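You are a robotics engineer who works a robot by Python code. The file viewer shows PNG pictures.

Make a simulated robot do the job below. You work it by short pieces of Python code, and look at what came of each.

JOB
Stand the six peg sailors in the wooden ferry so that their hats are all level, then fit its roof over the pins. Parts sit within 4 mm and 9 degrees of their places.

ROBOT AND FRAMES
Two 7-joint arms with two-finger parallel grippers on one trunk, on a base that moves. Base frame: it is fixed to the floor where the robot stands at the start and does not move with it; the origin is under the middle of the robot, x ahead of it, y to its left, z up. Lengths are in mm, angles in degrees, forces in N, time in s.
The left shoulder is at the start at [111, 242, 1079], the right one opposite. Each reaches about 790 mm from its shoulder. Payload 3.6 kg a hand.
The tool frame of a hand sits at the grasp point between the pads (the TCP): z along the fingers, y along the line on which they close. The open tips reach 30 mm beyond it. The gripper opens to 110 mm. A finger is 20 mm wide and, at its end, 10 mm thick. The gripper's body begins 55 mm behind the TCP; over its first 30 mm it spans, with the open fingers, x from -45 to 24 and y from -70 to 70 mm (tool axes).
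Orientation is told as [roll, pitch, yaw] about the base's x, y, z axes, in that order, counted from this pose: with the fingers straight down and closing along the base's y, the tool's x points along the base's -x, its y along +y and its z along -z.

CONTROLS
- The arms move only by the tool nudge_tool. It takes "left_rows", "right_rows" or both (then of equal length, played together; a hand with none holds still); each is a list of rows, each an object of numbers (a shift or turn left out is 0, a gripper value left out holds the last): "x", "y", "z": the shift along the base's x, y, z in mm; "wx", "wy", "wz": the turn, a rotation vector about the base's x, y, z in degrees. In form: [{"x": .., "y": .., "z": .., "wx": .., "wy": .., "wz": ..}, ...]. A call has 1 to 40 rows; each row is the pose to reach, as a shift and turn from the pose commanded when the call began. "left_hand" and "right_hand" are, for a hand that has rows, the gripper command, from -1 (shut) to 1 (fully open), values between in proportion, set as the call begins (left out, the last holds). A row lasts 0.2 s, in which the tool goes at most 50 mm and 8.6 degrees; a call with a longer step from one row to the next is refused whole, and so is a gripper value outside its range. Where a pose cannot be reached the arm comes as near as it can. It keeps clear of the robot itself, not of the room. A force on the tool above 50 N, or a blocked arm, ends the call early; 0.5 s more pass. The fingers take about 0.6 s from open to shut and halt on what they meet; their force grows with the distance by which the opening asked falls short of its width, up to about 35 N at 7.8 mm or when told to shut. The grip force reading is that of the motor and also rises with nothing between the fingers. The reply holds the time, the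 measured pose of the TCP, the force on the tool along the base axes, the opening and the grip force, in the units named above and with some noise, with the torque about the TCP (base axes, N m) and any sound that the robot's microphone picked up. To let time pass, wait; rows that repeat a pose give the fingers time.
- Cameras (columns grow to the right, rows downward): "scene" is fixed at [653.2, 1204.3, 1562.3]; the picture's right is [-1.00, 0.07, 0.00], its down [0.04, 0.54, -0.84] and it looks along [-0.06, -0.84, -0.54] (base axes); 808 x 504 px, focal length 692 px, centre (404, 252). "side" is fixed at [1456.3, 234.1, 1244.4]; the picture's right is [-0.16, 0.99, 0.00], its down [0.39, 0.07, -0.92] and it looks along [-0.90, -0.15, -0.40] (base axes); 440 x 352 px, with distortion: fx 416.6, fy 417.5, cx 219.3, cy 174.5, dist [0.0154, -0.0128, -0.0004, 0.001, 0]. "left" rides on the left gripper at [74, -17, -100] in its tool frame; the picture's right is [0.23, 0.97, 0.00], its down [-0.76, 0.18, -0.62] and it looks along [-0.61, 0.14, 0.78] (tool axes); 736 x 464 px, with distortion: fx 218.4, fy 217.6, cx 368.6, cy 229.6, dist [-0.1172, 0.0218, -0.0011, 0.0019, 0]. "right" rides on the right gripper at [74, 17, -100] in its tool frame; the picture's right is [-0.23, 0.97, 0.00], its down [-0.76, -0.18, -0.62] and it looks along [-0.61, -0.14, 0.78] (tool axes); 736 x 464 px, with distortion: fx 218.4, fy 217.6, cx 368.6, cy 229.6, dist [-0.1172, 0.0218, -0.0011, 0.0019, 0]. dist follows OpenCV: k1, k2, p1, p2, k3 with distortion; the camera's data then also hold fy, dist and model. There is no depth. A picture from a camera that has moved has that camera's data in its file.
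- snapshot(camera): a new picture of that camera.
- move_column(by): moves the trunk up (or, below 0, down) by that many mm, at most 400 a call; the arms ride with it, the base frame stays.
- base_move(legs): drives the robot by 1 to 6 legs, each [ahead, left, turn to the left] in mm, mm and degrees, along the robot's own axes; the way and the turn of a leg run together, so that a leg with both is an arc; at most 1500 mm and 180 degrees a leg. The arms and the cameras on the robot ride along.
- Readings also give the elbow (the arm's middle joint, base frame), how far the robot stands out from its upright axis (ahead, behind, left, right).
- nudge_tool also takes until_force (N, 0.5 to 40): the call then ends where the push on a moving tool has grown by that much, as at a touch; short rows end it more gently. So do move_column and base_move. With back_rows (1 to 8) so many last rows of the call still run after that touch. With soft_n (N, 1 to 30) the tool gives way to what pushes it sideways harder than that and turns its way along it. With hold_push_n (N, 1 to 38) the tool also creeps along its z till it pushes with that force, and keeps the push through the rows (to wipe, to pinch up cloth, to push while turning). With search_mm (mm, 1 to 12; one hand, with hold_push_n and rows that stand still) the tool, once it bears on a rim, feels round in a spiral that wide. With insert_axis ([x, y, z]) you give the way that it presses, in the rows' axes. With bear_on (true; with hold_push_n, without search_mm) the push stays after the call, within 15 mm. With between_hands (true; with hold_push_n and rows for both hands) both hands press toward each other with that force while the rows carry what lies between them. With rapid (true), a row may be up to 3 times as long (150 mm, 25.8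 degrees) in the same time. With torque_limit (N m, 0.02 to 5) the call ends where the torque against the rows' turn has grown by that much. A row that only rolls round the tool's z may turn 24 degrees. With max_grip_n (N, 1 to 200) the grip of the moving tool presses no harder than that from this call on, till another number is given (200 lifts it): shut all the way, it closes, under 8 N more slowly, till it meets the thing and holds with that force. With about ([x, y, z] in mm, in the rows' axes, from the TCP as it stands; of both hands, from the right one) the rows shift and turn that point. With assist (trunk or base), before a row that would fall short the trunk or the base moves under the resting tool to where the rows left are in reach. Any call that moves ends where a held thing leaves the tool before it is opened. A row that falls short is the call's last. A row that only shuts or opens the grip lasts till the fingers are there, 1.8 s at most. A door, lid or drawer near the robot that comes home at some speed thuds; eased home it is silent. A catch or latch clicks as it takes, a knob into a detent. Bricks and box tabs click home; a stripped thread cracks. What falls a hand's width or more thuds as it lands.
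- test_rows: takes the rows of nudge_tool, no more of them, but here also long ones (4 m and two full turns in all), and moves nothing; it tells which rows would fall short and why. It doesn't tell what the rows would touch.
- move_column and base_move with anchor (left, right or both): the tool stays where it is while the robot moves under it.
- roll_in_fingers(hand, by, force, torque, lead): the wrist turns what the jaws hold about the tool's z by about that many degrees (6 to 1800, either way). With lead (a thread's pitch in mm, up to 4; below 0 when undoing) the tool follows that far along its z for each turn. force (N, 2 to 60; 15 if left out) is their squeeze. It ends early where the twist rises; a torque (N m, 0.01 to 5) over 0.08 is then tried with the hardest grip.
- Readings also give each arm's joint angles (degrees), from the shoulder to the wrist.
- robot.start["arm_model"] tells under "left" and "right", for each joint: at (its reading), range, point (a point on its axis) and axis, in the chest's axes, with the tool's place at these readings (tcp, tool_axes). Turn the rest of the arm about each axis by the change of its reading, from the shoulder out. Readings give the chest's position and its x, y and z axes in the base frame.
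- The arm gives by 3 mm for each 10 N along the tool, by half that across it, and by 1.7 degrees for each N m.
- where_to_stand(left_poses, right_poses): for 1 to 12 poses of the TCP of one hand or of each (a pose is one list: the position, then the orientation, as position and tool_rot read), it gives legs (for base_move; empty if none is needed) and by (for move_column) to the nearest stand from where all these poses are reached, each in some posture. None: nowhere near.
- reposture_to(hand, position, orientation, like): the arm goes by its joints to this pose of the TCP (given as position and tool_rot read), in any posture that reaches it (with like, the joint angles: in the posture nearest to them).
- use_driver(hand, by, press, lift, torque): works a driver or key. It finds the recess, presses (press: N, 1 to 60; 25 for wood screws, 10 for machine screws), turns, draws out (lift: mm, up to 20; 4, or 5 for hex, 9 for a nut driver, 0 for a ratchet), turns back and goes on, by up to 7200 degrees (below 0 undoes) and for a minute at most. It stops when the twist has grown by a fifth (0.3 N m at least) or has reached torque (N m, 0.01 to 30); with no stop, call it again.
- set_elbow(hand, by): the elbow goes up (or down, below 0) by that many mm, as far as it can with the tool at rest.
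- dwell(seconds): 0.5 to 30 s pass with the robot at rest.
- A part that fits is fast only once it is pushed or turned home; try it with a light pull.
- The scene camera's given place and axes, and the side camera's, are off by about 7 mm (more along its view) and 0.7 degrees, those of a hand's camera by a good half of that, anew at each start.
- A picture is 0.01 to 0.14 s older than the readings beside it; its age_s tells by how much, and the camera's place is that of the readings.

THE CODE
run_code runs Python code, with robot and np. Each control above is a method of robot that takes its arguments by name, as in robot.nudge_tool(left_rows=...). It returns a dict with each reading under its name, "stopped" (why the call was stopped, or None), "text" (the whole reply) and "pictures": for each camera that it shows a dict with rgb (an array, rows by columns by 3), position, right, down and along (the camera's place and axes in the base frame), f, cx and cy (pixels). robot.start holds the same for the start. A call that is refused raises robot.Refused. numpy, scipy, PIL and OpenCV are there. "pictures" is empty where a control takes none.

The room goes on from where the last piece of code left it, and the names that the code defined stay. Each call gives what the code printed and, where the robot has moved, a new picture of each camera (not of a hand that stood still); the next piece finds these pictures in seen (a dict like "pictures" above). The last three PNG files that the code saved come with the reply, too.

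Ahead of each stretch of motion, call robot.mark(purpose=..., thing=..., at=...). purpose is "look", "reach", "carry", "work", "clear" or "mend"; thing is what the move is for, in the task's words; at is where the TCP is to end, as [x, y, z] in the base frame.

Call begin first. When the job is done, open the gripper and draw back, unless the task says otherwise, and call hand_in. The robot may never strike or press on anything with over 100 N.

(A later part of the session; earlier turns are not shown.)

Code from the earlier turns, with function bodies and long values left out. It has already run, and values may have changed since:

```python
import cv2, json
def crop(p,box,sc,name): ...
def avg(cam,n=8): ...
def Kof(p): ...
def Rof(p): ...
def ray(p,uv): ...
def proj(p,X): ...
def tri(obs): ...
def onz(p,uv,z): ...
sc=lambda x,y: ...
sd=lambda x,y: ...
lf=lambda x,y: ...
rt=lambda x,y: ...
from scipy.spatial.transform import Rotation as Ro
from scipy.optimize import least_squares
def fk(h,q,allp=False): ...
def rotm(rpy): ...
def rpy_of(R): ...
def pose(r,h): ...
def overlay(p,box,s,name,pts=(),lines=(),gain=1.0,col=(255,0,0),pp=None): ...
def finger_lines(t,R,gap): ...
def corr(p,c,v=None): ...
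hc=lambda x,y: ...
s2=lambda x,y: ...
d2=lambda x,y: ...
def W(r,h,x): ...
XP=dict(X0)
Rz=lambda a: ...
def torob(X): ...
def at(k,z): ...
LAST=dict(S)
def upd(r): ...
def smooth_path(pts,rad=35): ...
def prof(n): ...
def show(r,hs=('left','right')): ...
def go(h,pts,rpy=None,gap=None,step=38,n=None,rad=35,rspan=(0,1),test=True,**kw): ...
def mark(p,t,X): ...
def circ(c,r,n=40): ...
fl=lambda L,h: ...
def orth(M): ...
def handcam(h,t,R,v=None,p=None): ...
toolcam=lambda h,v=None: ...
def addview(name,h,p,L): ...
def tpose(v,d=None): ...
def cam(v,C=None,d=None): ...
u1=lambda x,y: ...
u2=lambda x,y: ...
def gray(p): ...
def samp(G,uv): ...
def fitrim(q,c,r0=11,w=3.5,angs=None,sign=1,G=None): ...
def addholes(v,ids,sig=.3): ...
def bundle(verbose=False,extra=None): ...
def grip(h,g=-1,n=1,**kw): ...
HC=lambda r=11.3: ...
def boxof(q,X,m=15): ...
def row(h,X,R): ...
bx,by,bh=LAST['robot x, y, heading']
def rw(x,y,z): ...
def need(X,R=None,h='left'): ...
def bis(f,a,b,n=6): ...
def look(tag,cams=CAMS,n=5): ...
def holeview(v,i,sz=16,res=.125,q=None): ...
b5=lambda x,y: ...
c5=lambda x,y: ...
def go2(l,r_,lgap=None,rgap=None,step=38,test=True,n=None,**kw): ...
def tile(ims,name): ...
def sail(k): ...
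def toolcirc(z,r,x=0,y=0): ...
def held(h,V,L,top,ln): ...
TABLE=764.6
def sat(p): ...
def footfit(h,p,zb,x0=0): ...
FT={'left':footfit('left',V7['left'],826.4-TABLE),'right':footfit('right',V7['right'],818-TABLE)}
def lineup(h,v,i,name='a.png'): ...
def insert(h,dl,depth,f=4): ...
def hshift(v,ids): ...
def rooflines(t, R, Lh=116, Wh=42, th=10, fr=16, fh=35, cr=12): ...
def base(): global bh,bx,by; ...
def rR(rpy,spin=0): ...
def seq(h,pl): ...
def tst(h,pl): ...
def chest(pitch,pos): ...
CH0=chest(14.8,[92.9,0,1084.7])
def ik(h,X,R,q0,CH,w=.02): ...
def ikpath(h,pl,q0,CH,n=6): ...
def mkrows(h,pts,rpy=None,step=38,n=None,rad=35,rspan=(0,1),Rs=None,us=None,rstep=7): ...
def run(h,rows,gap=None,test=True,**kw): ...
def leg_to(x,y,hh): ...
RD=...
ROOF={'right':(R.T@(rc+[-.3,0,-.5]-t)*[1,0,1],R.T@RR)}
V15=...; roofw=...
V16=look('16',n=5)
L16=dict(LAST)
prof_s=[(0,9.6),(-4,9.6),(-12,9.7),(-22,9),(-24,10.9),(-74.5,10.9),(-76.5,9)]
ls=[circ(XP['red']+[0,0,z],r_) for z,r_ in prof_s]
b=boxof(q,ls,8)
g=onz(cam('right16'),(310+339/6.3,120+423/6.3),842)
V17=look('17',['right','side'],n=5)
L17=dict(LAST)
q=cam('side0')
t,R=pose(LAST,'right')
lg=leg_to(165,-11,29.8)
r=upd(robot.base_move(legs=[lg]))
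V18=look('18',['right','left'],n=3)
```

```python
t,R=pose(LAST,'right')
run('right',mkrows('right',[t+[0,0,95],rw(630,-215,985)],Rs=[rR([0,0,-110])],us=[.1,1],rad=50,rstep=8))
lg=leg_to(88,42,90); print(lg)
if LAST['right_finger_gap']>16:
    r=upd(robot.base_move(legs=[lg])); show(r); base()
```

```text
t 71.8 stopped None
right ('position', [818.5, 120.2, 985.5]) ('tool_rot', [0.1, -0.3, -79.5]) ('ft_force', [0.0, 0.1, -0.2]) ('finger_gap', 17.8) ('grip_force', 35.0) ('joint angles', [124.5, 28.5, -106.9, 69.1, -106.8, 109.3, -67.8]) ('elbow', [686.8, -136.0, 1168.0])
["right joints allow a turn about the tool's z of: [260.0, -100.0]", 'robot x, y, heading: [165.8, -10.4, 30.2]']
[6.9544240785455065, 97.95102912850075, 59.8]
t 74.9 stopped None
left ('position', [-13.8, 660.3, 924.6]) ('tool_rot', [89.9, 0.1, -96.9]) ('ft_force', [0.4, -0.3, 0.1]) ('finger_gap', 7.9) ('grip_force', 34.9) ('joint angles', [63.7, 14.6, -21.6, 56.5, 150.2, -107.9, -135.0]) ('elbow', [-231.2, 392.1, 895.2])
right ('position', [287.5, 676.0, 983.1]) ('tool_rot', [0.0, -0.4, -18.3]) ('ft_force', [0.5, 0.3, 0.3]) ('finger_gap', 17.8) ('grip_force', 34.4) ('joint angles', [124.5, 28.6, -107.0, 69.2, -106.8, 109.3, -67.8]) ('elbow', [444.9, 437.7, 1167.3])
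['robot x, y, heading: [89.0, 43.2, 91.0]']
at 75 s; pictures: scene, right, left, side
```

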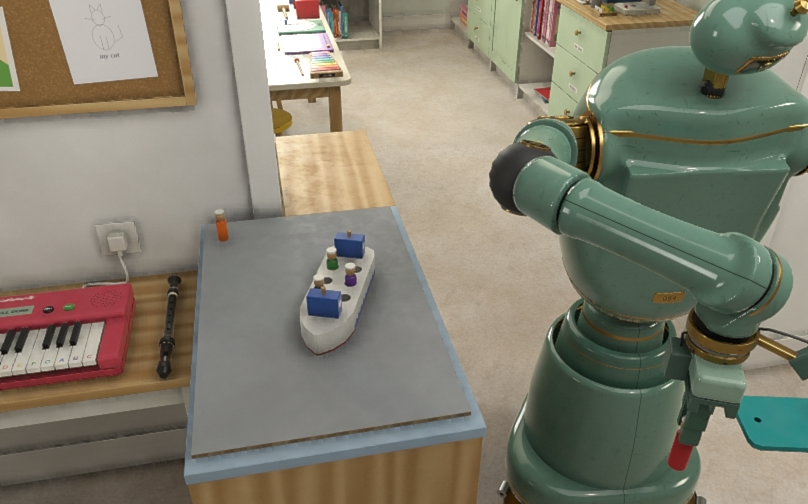

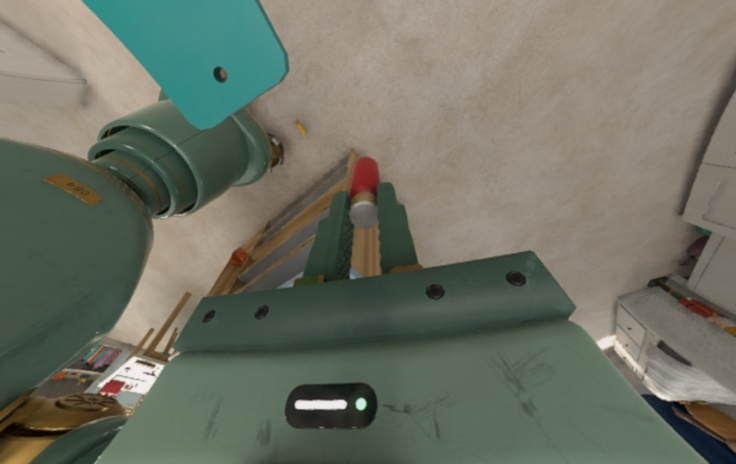

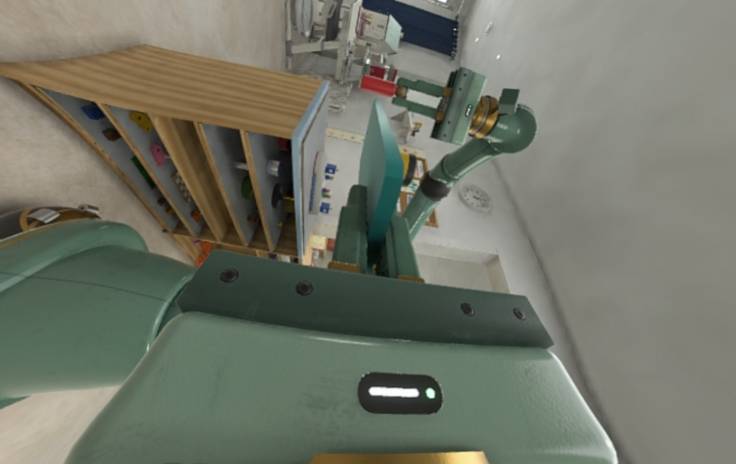

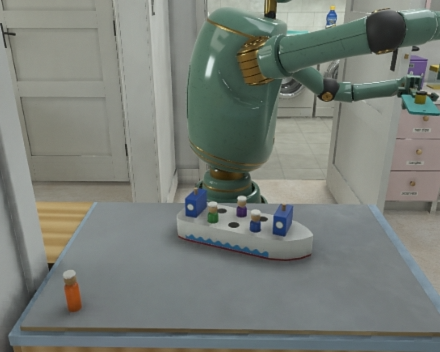

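```python
V19=look('19',['right'],n=8); q=cam('right19')
def lying(B,u,th=0,n=24):
    # B: centre of foot face; u: horizontal unit vector toward the hat
    a=np.cos(np.radians(th))*u+np.sin(np.radians(th))*np.array([0,0,1.]); e1=np.cross([0,0,1.],u); e2=np.cross(a,e1); ph=np.linspace(0,2*np.pi,n)
    return [B+a*s+r_*(np.outer(np.cos(ph),e1)+np.outer(np.sin(ph),e2)) for s,r_ in [(0,9),(2,10.9),(58,10.9),(82,9.5)]]
ls=lying(np.array([297,322,11.]),np.array([-1.,0,0]))
b=(275,105,325,150); tile([overlay(V19['right'],b,15,None,gain=1.3),overlay(V19['right'],b,15,None,lines=ls,pp=q,gain=1.3)],'a.png')
plR=[((650,-190,780),rotm([0,0,-125])),((560,-185,560),rotm([0,0,-145])),((420,-200,405),rotm([0,0,-165])),((300,-220,345),rotm([0,0,-180]))]
ikpath('right',plR,LAST['right_joint angles'],CH0)
plL=[((590,110,760),rotm([-58,0,-5])@Rz(180)),((470,50,580),rotm([-33,0,0])@Rz(180)),((290,-20,470),rotm([-22,0,0])@Rz(180))]
ikpath('left',plL,LAST['left_joint angles'],CH0)
aR=dict(pts=[rw(*p[0]) for p in plR],Rs=[Rz(bh)@p[1] for p in plR],rad=90); aL=dict(pts=[rw(*p[0]) for p in plL],Rs=[Rz(bh)@p[1] for p in plL],rad=90)
n=len(mkrows('right',**aR)); print(n,robot.test_rows(left_rows=mkrows('left',n=n,**aL),right_rows=mkrows('right',n=n,**aR))['text'])
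print([ (Rz(-bh)@(np.array([x,y,0])-[bx,by,0])).round() for x,y in [(477,468),(508,230)]])
```

```text
[ 650 -190  780] [ 100.   22. -104.   59. -111.   88.  -44.] err 0.0 elbow [ 410. -332. 1047.]
   [ 560 -185  560] [  74.   20. -103.   55. -121.   65.  -10.] err 0.0 elbow [ 369. -321.  920.]
   [ 420 -200  405] [  51.   17. -100.   45. -132.   45.   21.] err 0.0 elbow [ 288. -307.  829.]
   [ 300 -220  345] [  36.   19.  -96.   45. -148.   35.   50.] err 0.0 elbow [ 219. -317.  795.]
   [590 110 760] [  54.   20.  -29.   64.  121. -100. -140.] err 0.0 elbow [322. 333. 866.]
   [470  50 580] [  34.   16.  -41.   78.   75.  -78. -131.] err 0.0 elbow [231. 307. 798.]
   [290 -20 470] [  14.    7.  -53.   77.   38.  -64. -118.] err 0.0 elbow [127. 257. 767.]
23 every row is in reach
[array([ 418., -395.,    0.]), array([ 179., -422.,    0.])]
at 75 s; pictures: scene, side, a.png
```

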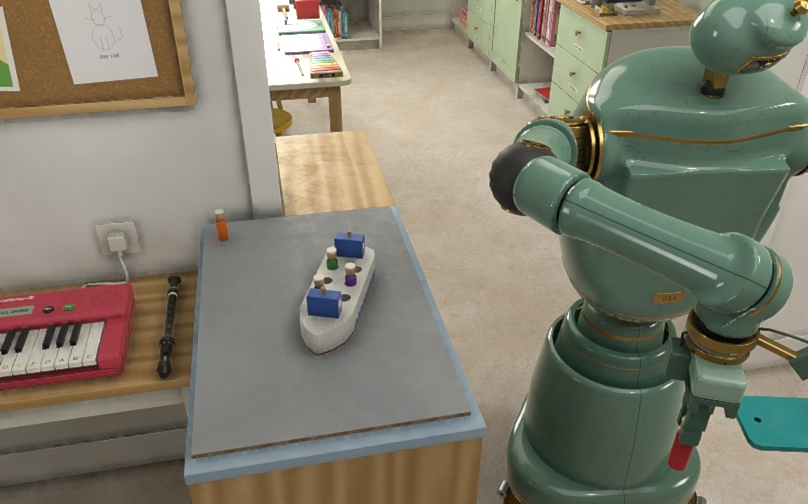

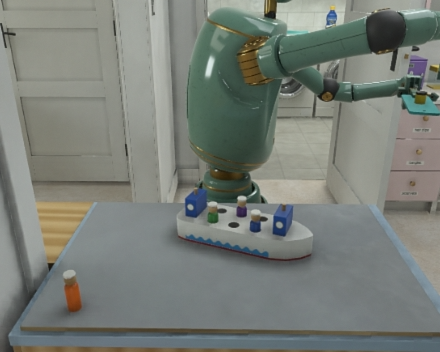

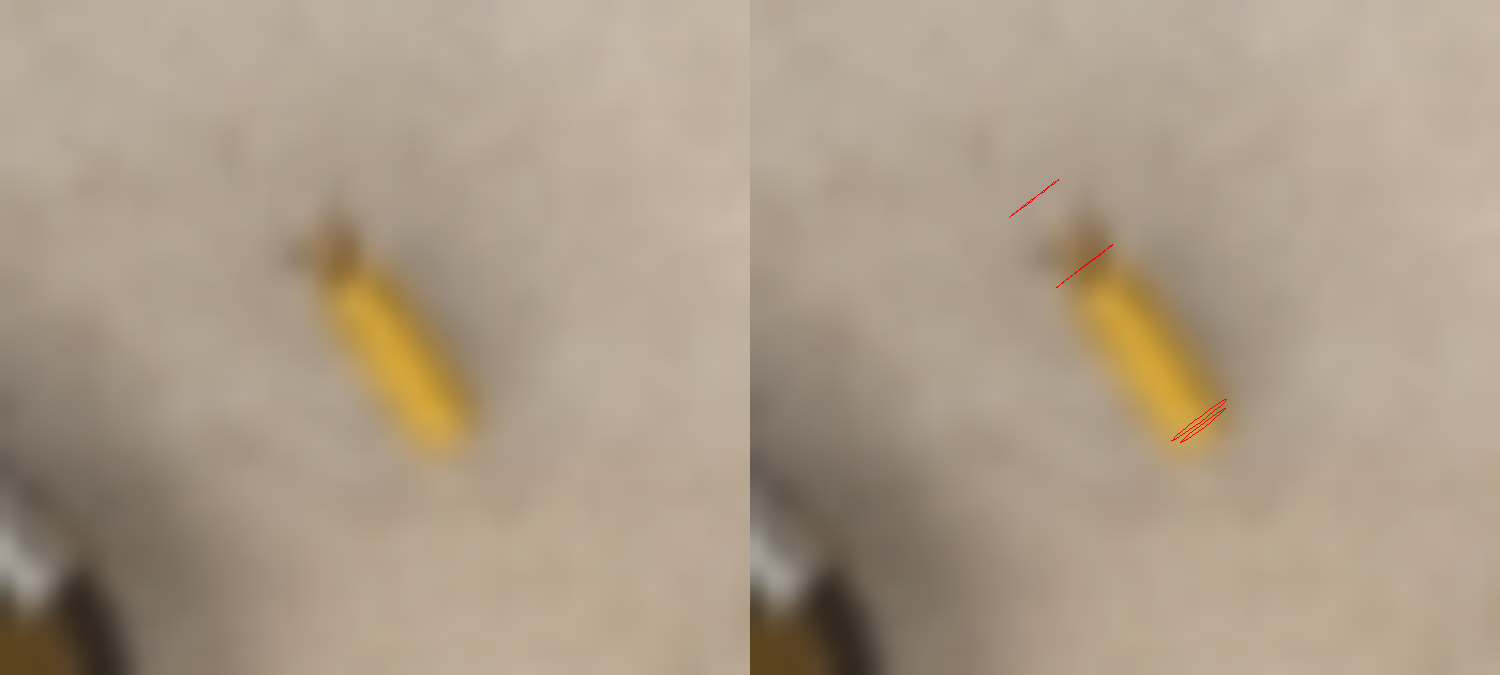

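```python
plR[-1]=((295,-212,338),rotm([0,0,-180]))
aR=dict(pts=[rw(*p[0]) for p in plR],Rs=[Rz(bh)@p[1] for p in plR],rad=90)
go2(aL,aR,step=40)
tor=lambda X:Rz(-bh)@(np.array(X,float)-[bx,by,0])
print([tor(LAST[k]).round() for k in ('left_position','left_elbow','right_position','right_elbow')],LAST['stands out'],LAST['trunk travel left (down, up)'])
```

```text
t 80.5 stopped None
left ('position', [103.2, 332.9, 471.3]) ('tool_rot', [22.2, -0.1, -88.8]) ('ft_force', [-0.9, 0.0, -0.2]) ('finger_gap', 7.9) ('grip_force', 35.0) ('joint angles', [14.2, 7.1, -53.1, 77.4, 38.0, -64.2, -118.1]) ('elbow', [-172.3, 164.4, 769.2])
right ('position', [295.9, 342.1, 339.7]) ('tool_rot', [0.0, -0.2, -88.6]) ('ft_force', [-0.1, -0.1, -0.2]) ('finger_gap', 17.7) ('grip_force', 35.1) ('joint angles', [35.9, 17.7, -97.3, 43.0, -147.2, 34.0, 51.0]) ('elbow', [394.7, 266.4, 791.3])
["left joints allow a turn about the tool's z of: [140.0, -50.0]", "right joints allow a turn about the tool's z of: [140.0, -260.0]", 'robot x, y, heading: [89.0, 43.2, 91.0]']
[array([289., -19., 471.]), array([126., 259., 769.]), array([ 295., -212.,  340.]), array([ 218., -310.,  791.])] [396.0, 303.0, 332.0, 376.0] [-197.0, 566.0]
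at 80 s; pictures: scene, right, left, side
```

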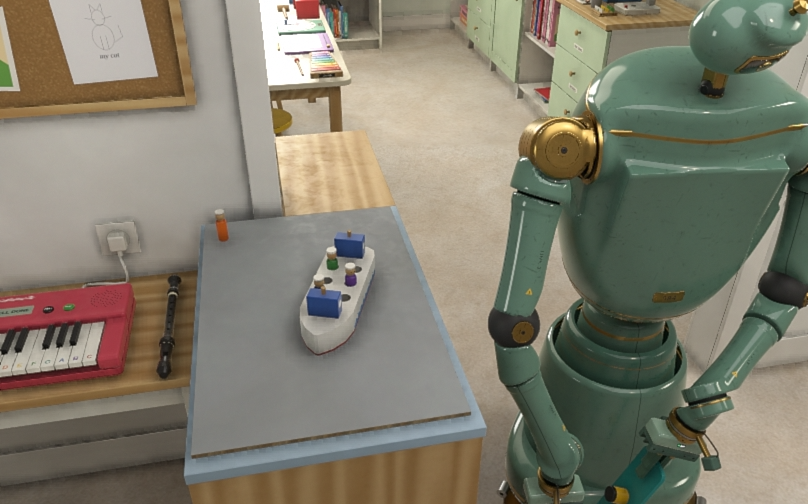

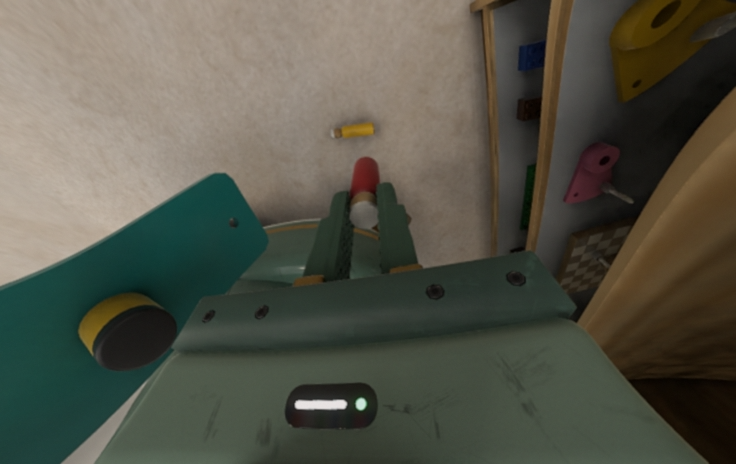

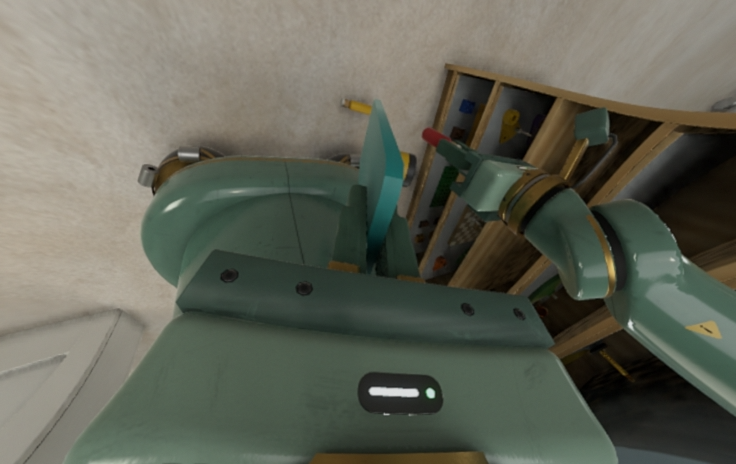

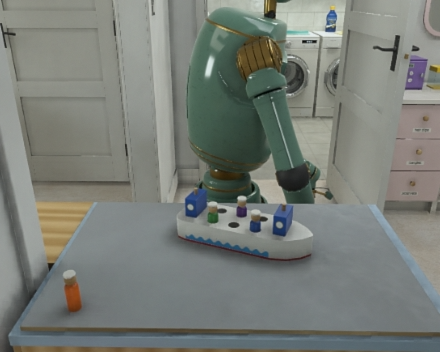

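```python
V20=look('20',['left','right'],n=5)
r=upd(robot.move_column(by=-197)); show(r); base()
print([tor(LAST[k]).round() for k in ('left_position','left_elbow','right_position','right_elbow','chest position')],LAST['stands out'],LAST['trunk travel left (down, up)'],LAST['chest axes'])
V21=look('21',['left','right'],n=8); L21=dict(LAST)
ls=lying(np.array([301,319,11.]),np.array([-1.,0,0]))
def redl():
    t,R=pose(LAST,'right'); f=FT['right']; return [circ(f-[0,0,z],r_)@R.T+t for z,r_ in ((0,9),(2,10.9),(52,10.9))]
for h,n in (('left','a.png'),('right','b.png')):
    q=cam(h+'21'); b=boxof(q,ls,40); print(b); overlay(V21[h],b,10,n,lines=ls+redl()+rooflines(*roofw('left'),**RD)[:2],pp=q,gain=1.2)
```

```text
t 82.7 stopped None
left ('position', [103.1, 332.8, 329.9]) ('tool_rot', [22.0, 0.2, -88.8]) ('ft_force', [0.5, -1.0, -0.2]) ('finger_gap', 7.9) ('grip_force', 34.7) ('joint angles', [15.0, 8.1, -52.0, 84.9, 29.0, -64.2, -116.1]) ('elbow', [-177.9, 172.5, 625.3])
right ('position', [294.0, 342.3, 200.1]) ('tool_rot', [0.1, -0.3, -88.7]) ('ft_force', [-0.6, 0.0, -0.3]) ('finger_gap', 17.7) ('grip_force', 34.8) ('joint angles', [45.6, 22.6, -106.0, 55.3, -163.0, 36.0, 73.0]) ('elbow', [417.4, 317.7, 651.8])
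['right hand out of reach, approached as far as the arm can: row 1', 'robot x, y, heading: [89.0, 43.2, 91.0]']
[array([289., -19., 330.]), array([134., 265., 625.]), array([ 295., -210.,  200.]), array([ 269., -333.,  652.]), array([158.,   2., 942.])] [397.0, 303.0, 335.0, 409.0] [-56.0, 707.0] [[-0.0185, 0.8988, -0.438], [-0.9998, -0.0206, 0.0001], [-0.009, 0.438, 0.899]]
(319, 77, 440, 174)
(273, 103, 416, 211)
at 83 s; pictures: scene, right, left, side, a.png, b.png
```

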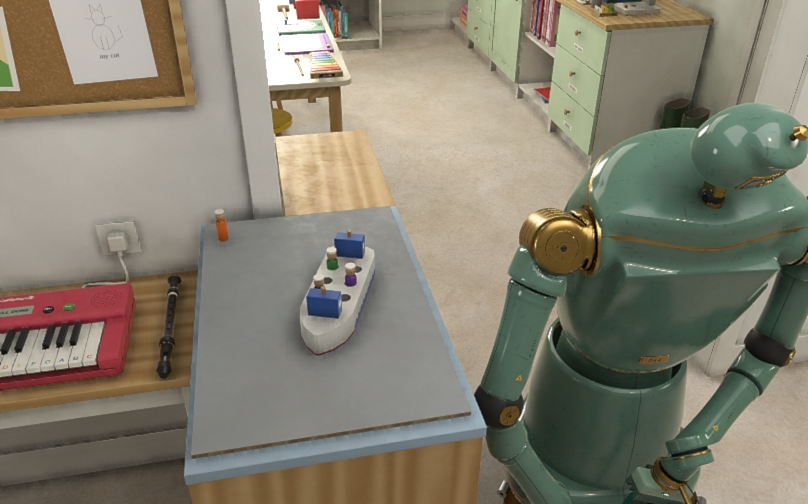

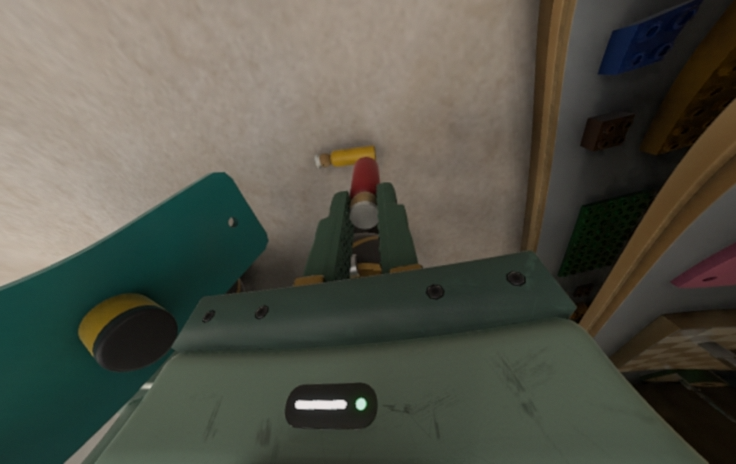

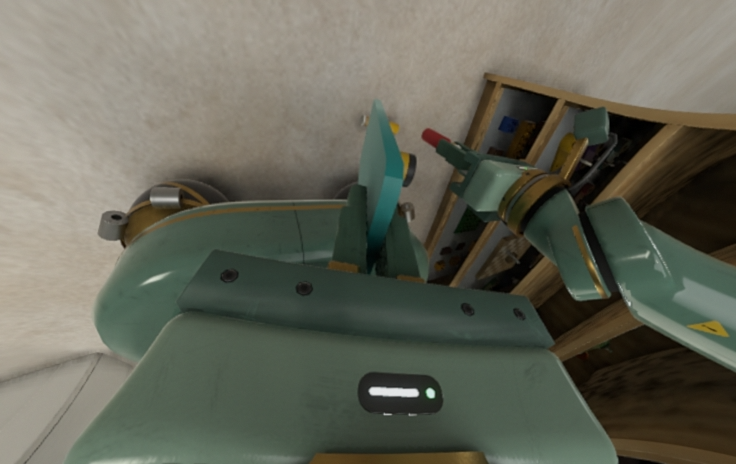

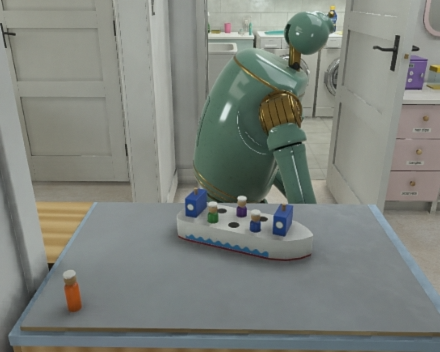

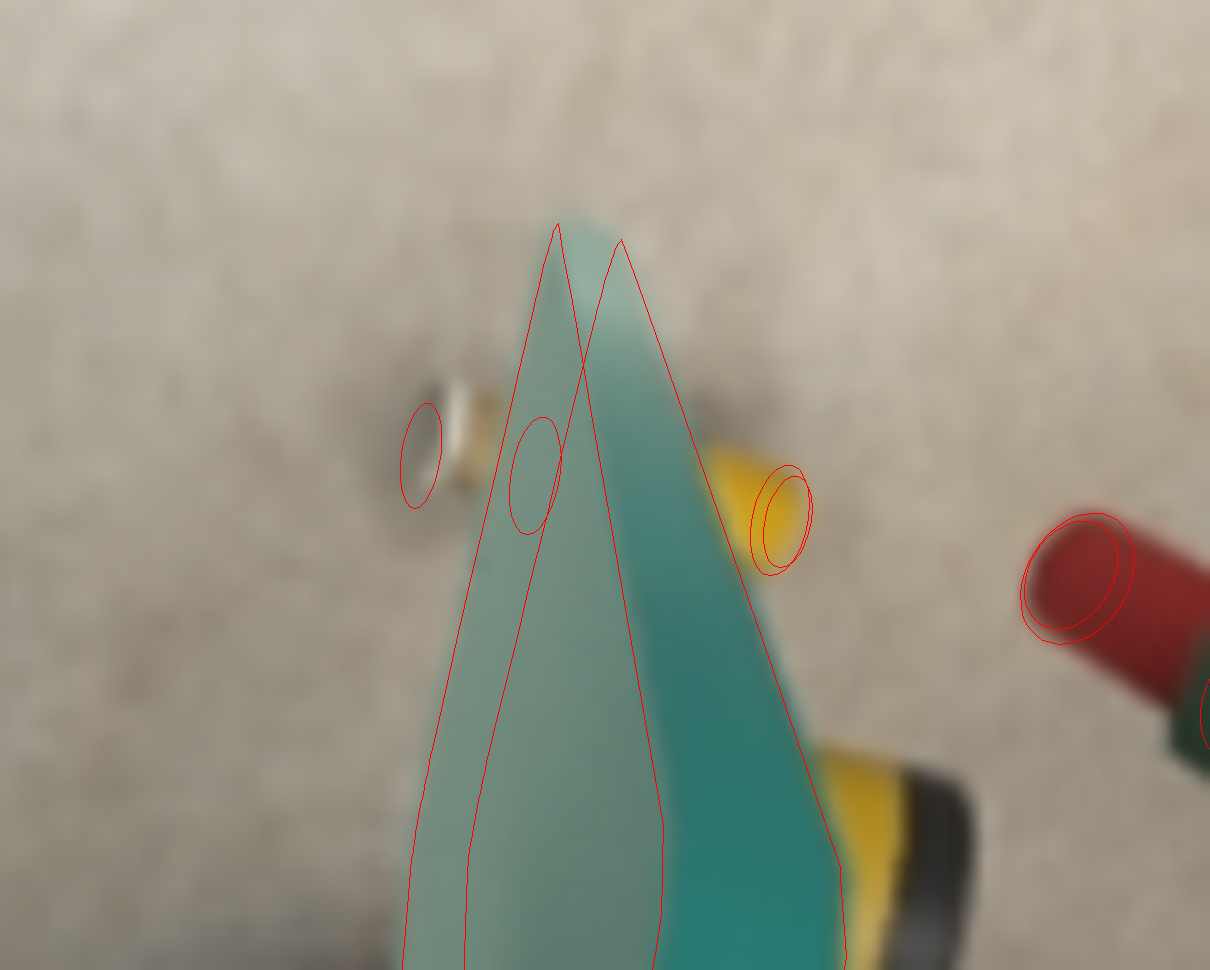

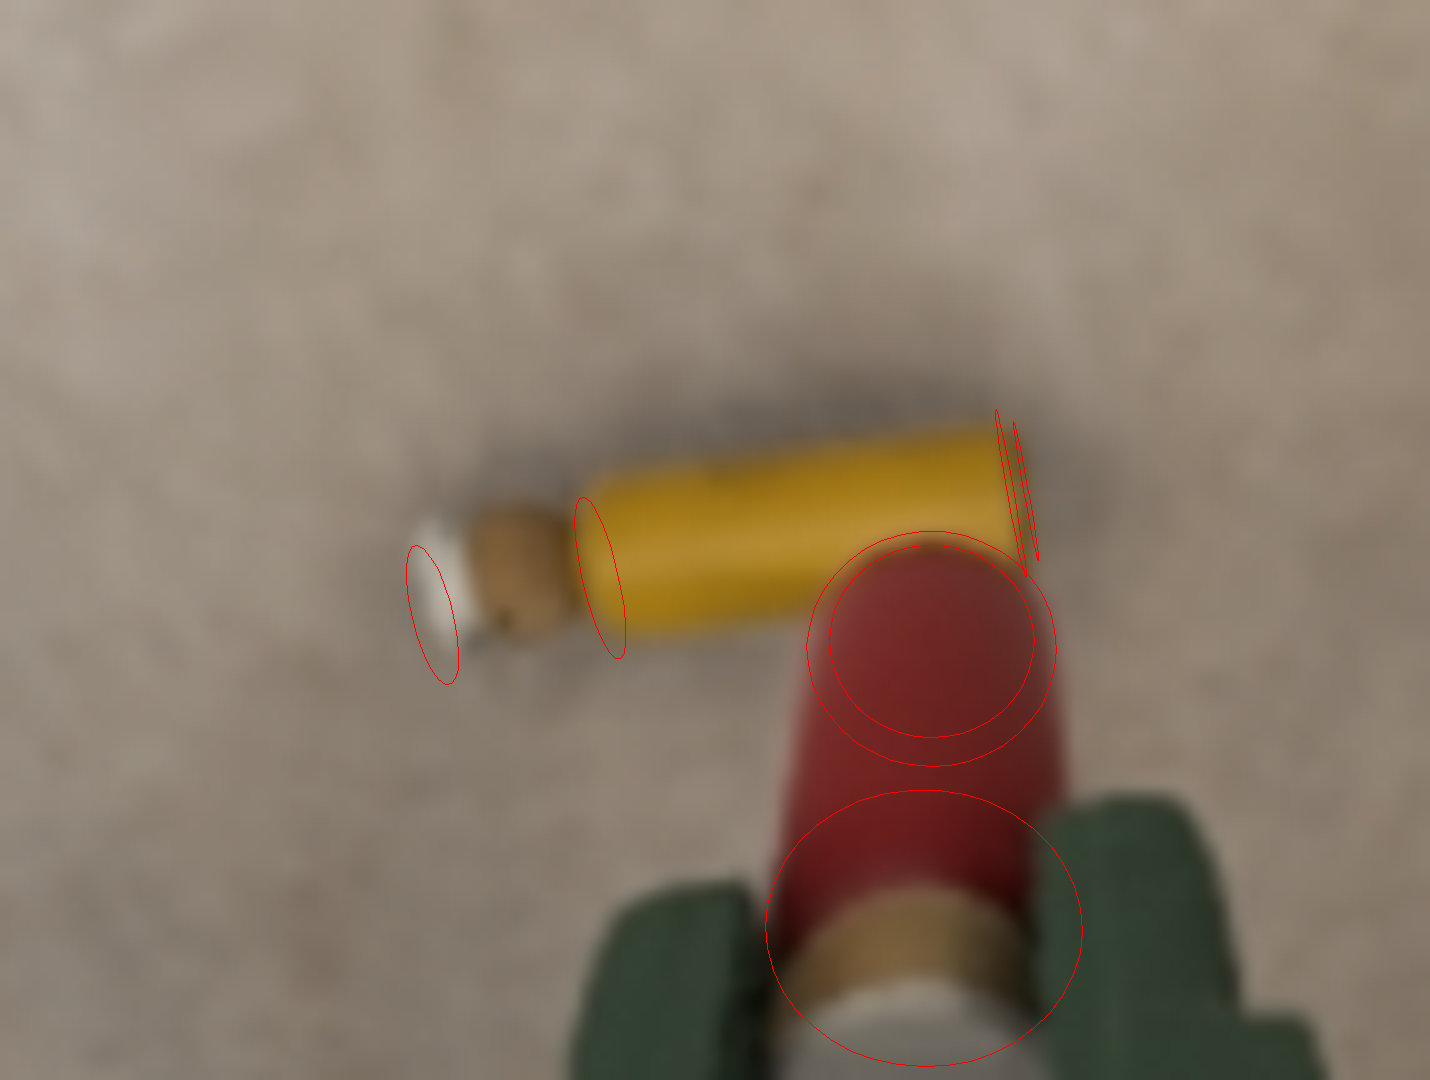

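```python
def yel_rays(v,near,m=30):
    q=cam(v); I=q['rgbf']; Rr,G,Bb=I[...,0],I[...,1],I[...,2]
    y=(G-Bb)/(G+12); mask=((y>.5)&(Rr>G)&(G>.62*Rr)).astype(np.uint8)
    occ=((Rr>1.9*G)&(y<.35))|(G>1.05*Rr)
    occ=cv2.dilate(occ.astype(np.uint8),np.ones((5,5)))>0
    b=boxof(q,near,m); b=(max(b[0],0),max(b[1],0),min(b[2],736),min(b[3],464)); k=4
    Y=(G-Bb)[b[1]:b[3],b[0]:b[2]]; M=mask[b[1]:b[3],b[0]:b[2]]
    nl,lab,st,_=cv2.connectedComponentsWithStats(M); uvc=proj(q,np.vstack(near[1:3]).mean(0))[0]-b[:2]
    Yu=cv2.resize(y[b[1]:b[3],b[0]:b[2]],None,fx=k,fy=k,interpolation=cv2.INTER_CUBIC)
    Mu=cv2.resize(cv2.dilate(M,np.ones((3,3))),None,fx=k,fy=k,interpolation=cv2.INTER_NEAREST)
    thr=(np.percentile(Yu[Mu>0],70)+np.median(Yu[Mu==0]))/2
    cs,_=cv2.findContours(((Yu>thr)&(Mu>0)).astype(np.uint8),cv2.RETR_EXTERNAL,cv2.CHAIN_APPROX_NONE)
    P=(np.vstack([c[:,0] for c in cs])[::3]+.5)/k+b[:2]
    P=P[~occ[P[:,1].astype(int),P[:,0].astype(int)]]
    return q['position'],np.array([ray(q,p) for p in P]),P
def body_res(B,a,o,Dr):
    d0=(B+30*a-o)@Dr.T; ts=d0[:,None]+np.linspace(-35,35,71)[None]
    X=o+Dr[:,None,:]*ts[...,None]-B; s=X@a; rho=np.linalg.norm(X-s[...,None]*a,axis=2)
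    dx=rho-(10.8-2.5); dy=np.abs(s-30.3)-(30.3-2.5)
    return (np.hypot(np.maximum(dx,0),np.maximum(dy,0))+np.minimum(np.maximum(dx,dy),0)-2.5).min(1)
def axis(ps,th): return np.array([np.cos(np.radians(ps))*np.cos(np.radians(th)),np.sin(np.radians(ps))*np.cos(np.radians(th)),np.sin(np.radians(th))])
def fityel(vs,x0,sig=(20,20,5,20,.1)):
    x0=np.array(x0,float); near=lying(x0[:3],axis(x0[3],0),x0[4]); RS=[yel_rays(v,near) for v in vs]
    RS=[(o,D[np.abs(body_res(x0[:3],axis(*x0[3:]),o,D))<12]) for o,D,P in RS]
    f=lambda x:np.r_[np.concatenate([body_res(x[:3],axis(*x[3:]),o,D) for o,D in RS]),(x-x0)/np.array(sig)]
    s=least_squares(f,x0,loss='soft_l1',f_scale=1); s=least_squares(f,s.x,loss='cauchy',f_scale=.7)
    print(vs,s.x,[len(D) for o,D in RS],'res',np.median(np.abs(s.fun)).round(2)); return s.x
for vs in (['left20','right20'],['left21','right21'],['left20','right20','left21','right21']): Y=fityel(vs,[301,319,11,176,0],(20,20,5,20,.02))
Y=fityel(['right21'],[301,319,11,176,0],(20,20,.02,20,.02)); print(tor(Y[:3]))
print(tor(np.array(LAST['chest position'])+np.array(LAST['chest axes']).T@[19.3,-241.8,0]))
```

```text
['left20', 'right20'] [302.08 318.08  13.68 174.78  -0.  ] [64, 108] res 0.46
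['left21', 'right21'] [299.82 316.08   9.03 175.47  -0.  ] [22, 121] res 0.34
['left20', 'right20', 'left21', 'right21'] [301.57 317.83  15.16 174.39  -0.  ] [64, 108, 22, 121] res 0.64
['right21'] [300.01 316.32  11.   174.9   -0.  ] [121] res 0.31
[ 269.39 -215.75   11.  ]
[ 175.78 -239.3   933.92]
at 83 s; pictures: none, as the robot has not moved
```

```python
B=Y[:3].copy(); psi=Y[3]; u=axis(psi,0); vv=np.cross([0,0,1.],u); ez=np.array([0,0,1.])
def leanR(deg):   # top of the hand leans toward +u by deg
    return Ro.from_rotvec(np.radians(deg)*vv).as_matrix()@rotm([0,0,psi+90])
print(leanR(22)[:,2],pose(LAST,'left')[1][:,2])
E1=np.array([.5,4,211.2]); RF=FT['right']+[-.5,.2,0]
def ptw(h,p): t,R=pose(LAST,h); return t+R@p
def loc(X): d=np.array(X)-B; return np.array([d@u,d@vv,X[2]])
def wl(s,l,z): return np.r_[(B+s*u+l*vv)[:2],z]
RLh,RRh=leanR(22),leanR(4)
go2(dict(pts=[wl(82+13,0,56+34)-RLh@E1],Rs=[RLh]),dict(pts=[wl(-17,0,56+19)-RRh@RF],Rs=[RRh]),step=18)
print(loc(ptw('left',E1)),loc(ptw('right',RF)),LAST['stands out'])
r=upd(robot.move_column(by=-56,until_force=6)); show(r); base()
print(loc(ptw('left',E1)),loc(ptw('right',RF)),LAST['stands out'],LAST['trunk travel left (down, up)'],LAST['chest position'])
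def floorview(tag,x,n=5):
    V=look(tag,['left','right'],n=n); ls=lying(np.array(x[:3]),axis(x[3],0),x[4])
    for h,nm in (('left','a.png'),('right','b.png')):
        q=cam(h+tag); b=boxof(q,ls+redl()[:1],35); overlay(V[h],b,min(9,1400/(b[2]-b[0])),nm,lines=ls+redl()+rooflines(*roofw('left'),**RD)[:2],pp=q,gain=1.3)
floorview('22',Y)
```

```text
[ 0.37 -0.03 -0.93] [ 0.37  0.01 -0.93]
t 84.4 stopped None
left ('position', [122.9, 330.1, 283.4]) ('tool_rot', [21.9, 0.0, -95.0]) ('ft_force', [-0.2, 0.4, 0.1]) ('finger_gap', 7.9) ('grip_force', 34.6) ('joint angles', [21.7, 3.0, -56.9, 66.9, 30.7, -53.7, -125.2]) ('elbow', [-148.9, 207.4, 619.6])
right ('position', [311.1, 316.8, 162.6]) ('tool_rot', [3.8, 0.2, -95.5]) ('ft_force', [0.0, 1.3, -0.1]) ('finger_gap', 17.7) ('grip_force', 35.4) ('joint angles', [38.4, 13.6, -101.5, 34.2, -161.1, 28.3, 76.2]) ('elbow', [370.7, 284.7, 628.5])
["left joints allow a turn about the tool's z of: [130.0, -50.0]", "right joints allow a turn about the tool's z of: [100.0, -280.0]", 'robot x, y, heading: [89.0, 43.2, 91.0]']
[95.15  1.38 88.93] [-16.67  -0.31  74.08] [394.0, 303.0, 310.0, 355.0]
t 88.6 stopped None
left ('position', [123.0, 332.2, 228.6]) ('tool_rot', [21.7, 0.0, -95.4]) ('ft_force', [0.1, 0.2, 0.3]) ('finger_gap', 7.9) ('grip_force', 35.0) ('joint angles', [33.5, 8.2, -75.3, 69.3, 30.8, -49.7, -108.4]) ('elbow', [-175.3, 260.7, 566.3])
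right ('position', [312.2, 317.1, 105.7]) ('tool_rot', [3.8, 0.2, -95.5]) ('ft_force', [0.2, -0.1, -0.7]) ('finger_gap', 17.7) ('grip_force', 35.1) ('joint angles', [47.3, 13.1, -122.2, 38.0, -163.3, 27.1, 99.0]) ('elbow', [371.7, 323.2, 577.8])
['robot x, y, heading: [89.0, 43.2, 91.0]']
[95.91 -0.15 33.85] [-17.74  -0.7   17.18] [395.0, 303.0, 331.0, 363.0] [0.0, 763.0] [83.9, 229.2, 887.7]
at 89 s; pictures: scene, right, left, side, a.png, b.png
```

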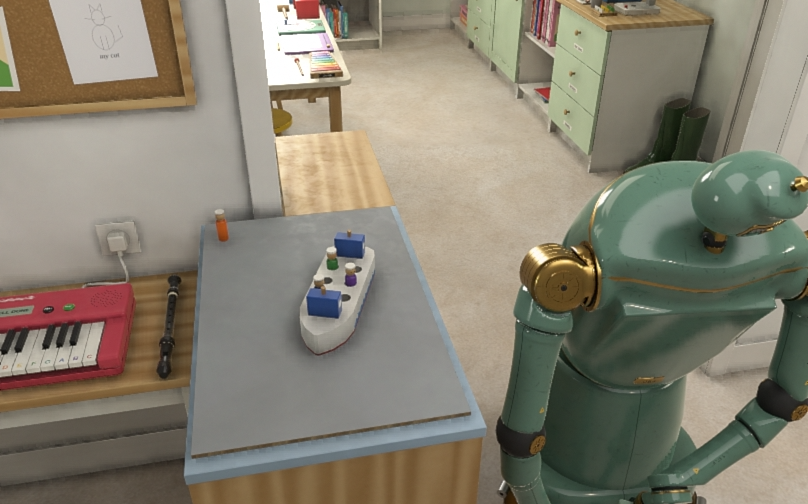

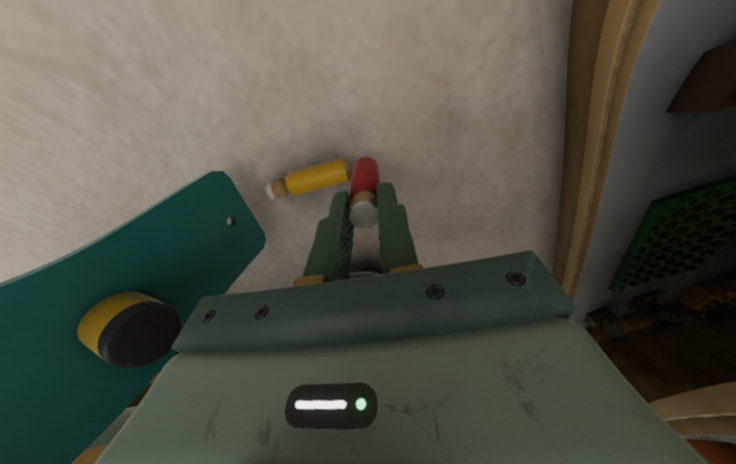

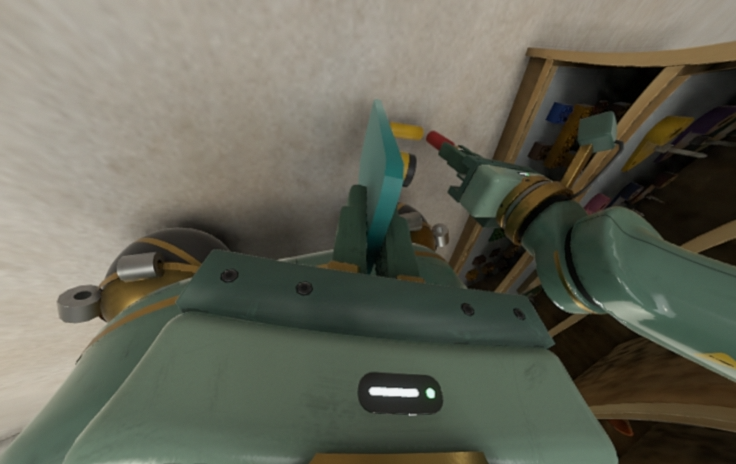

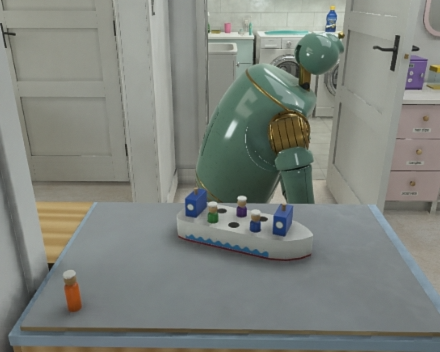

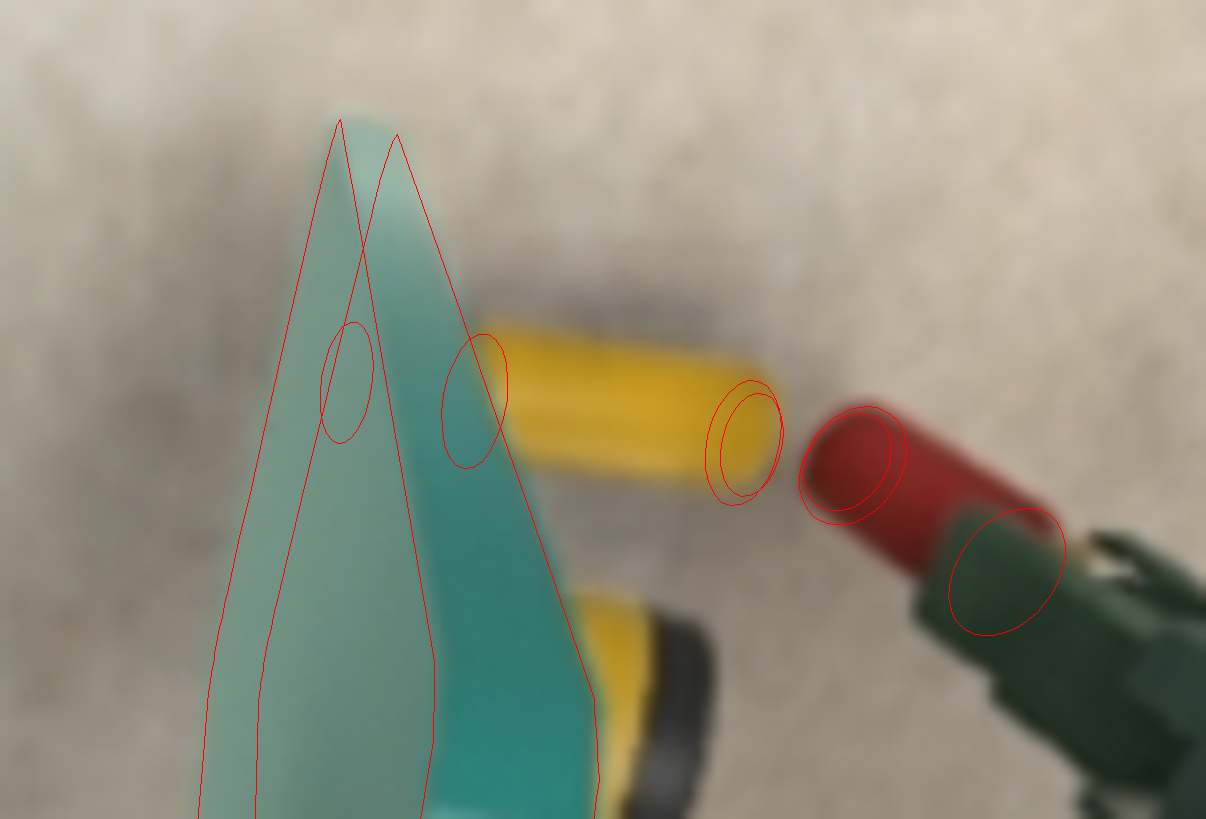

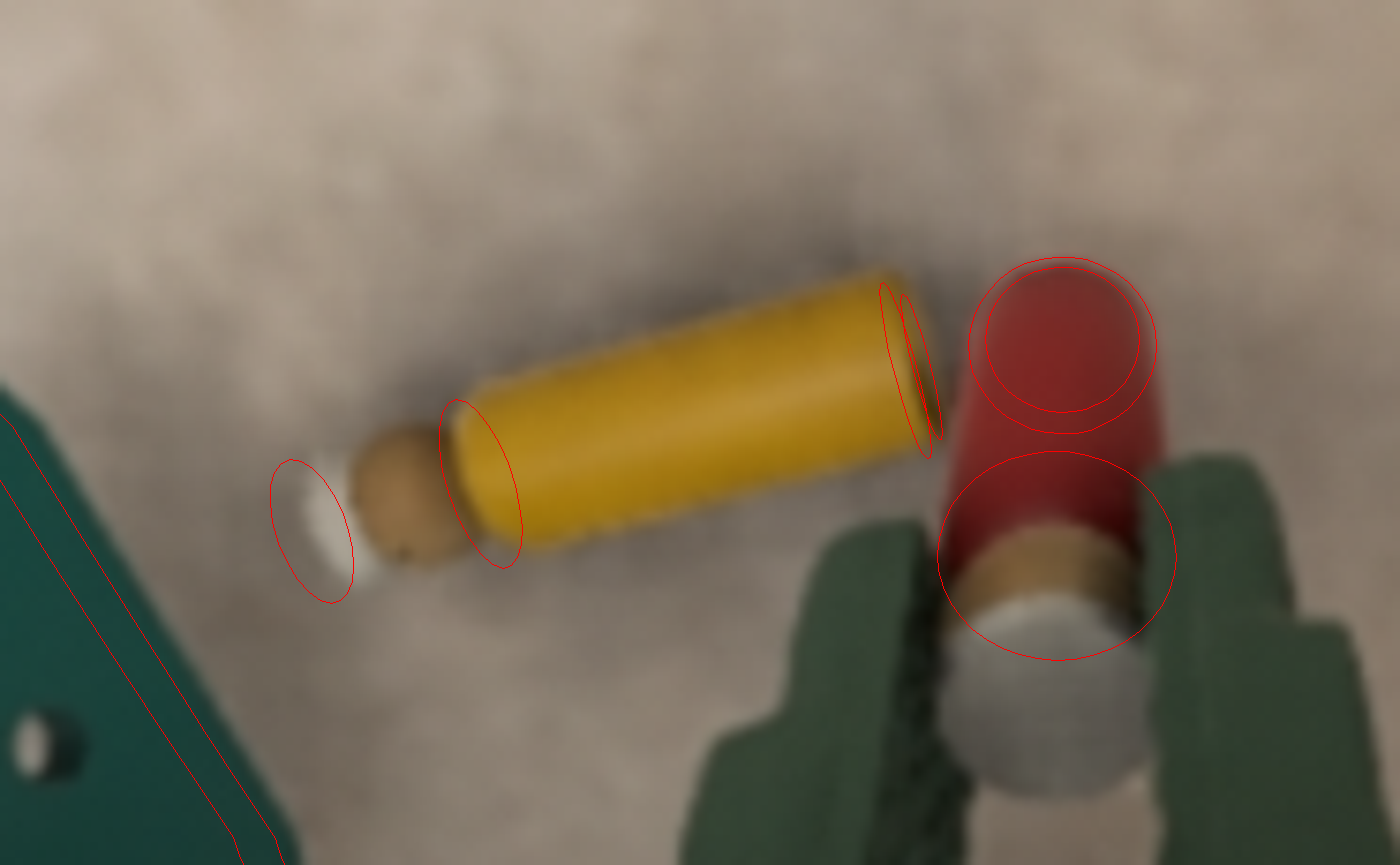

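```python
fityel(['left22','right22'],Y,(20,20,5,20,.02)); fityel(['right21','right22','right20'],Y,(20,20,5,20,.02)); fityel(['right22'],Y,(20,20,5,20,.02))
YL=fityel(['left22'],Y,(20,20,.02,20,.02)); YR=fityel(['right22'],Y,(20,20,.02,20,.02))
print(tor(np.array(LAST['chest position'])+np.array(LAST['chest axes']).T@[19.3,-241.8,0]),LAST['chest axes'])
for z in (8,5,3,1,-2,-5): print(z,tst('right',[(wl(-13,-1,z)-RRh@RF,RRh)]))
pl=[(wl(95,0,3)-RLh@E1,RLh)]+[(wl(80*np.cos(a),0,13+68*np.sin(a))-RLh@E1,RLh) for a in np.radians([0,20,40,60,80,90])]
print(tst('left',pl))
for ln in (12,30,38):
    pl=[(wl(80*np.cos(a)+8*np.sin(a),0,13+68*np.sin(a))-leanR(22+(ln-22)*a/1.57)@E1,leanR(22+(ln-22)*a/1.57)) for a in np.radians([0,20,40,60,80,90])]; print(ln,tst('left',pl))
overlay(cam('right22'),(60,150,300,380),5,'a.png',lines=rooflines(*roofw('left'),**RD),gain=1.6)
```

```text
['left22', 'right22'] [299.65 317.21   8.64 175.61  -0.  ] [86, 208] res 0.74
['right21', 'right22', 'right20'] [299.61 315.68   5.17 175.92  -0.  ] [121, 208, 108] res 0.47
['right22'] [298.15 314.25   1.39 175.67  -0.  ] [208] res 0.11
['left22'] [297.64 319.6   11.   176.68  -0.  ] [86] res 0.35
['right22'] [299.81 317.57  11.   175.48  -0.  ] [208] res 0.55
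[ 203.36 -239.9   877.72] [[-0.0177, 0.8566, -0.5157], [-0.9998, -0.0206, 0.0001], [-0.0106, 0.5156, 0.8568]]
8 every row is in reach
5 every row is in reach
3 every row is in reach
1 every row is in reach
-2 every row is in reach
-5 right hand would fall short: row 1 (row 1: the arm is stretched; short by 6.0 mm and 0.0 degrees; no clear posture reaches the last pose from here; with assist the robot looks for a place from which the rows are in reach)
left hand would fall short: row 1, 2 (row 1: the arm would meet the robot's body; short by 18.0 mm and 0.0 degrees; another posture of the arm reaches the last pose; with assist the robot looks for a place from which the rows are in reach)
12 left hand would fall short: row 1, 6 (row 1: the arm would meet the robot's body; short by 10.0 mm and 0.0 degrees; no clear posture reaches the last pose from here; it does with the base -71.0 mm ahead and -71.0 to the left; with assist the robot looks for a place from which the rows are in reach)
30 left hand would fall short: row 1 (row 1: the arm would meet the robot's body; short by 10.0 mm and 0.0 degrees; another posture of the arm reaches the last pose; with assist the robot looks for a place from which the rows are in reach)
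38 left hand would fall short: row 1 (row 1: the arm would meet the robot's body; short by 10.0 mm and 0.0 degrees; another posture of the arm reaches the last pose; with assist the robot looks for a place from which the rows are in reach)
at 89 s; pictures: scene, side, a.png
```

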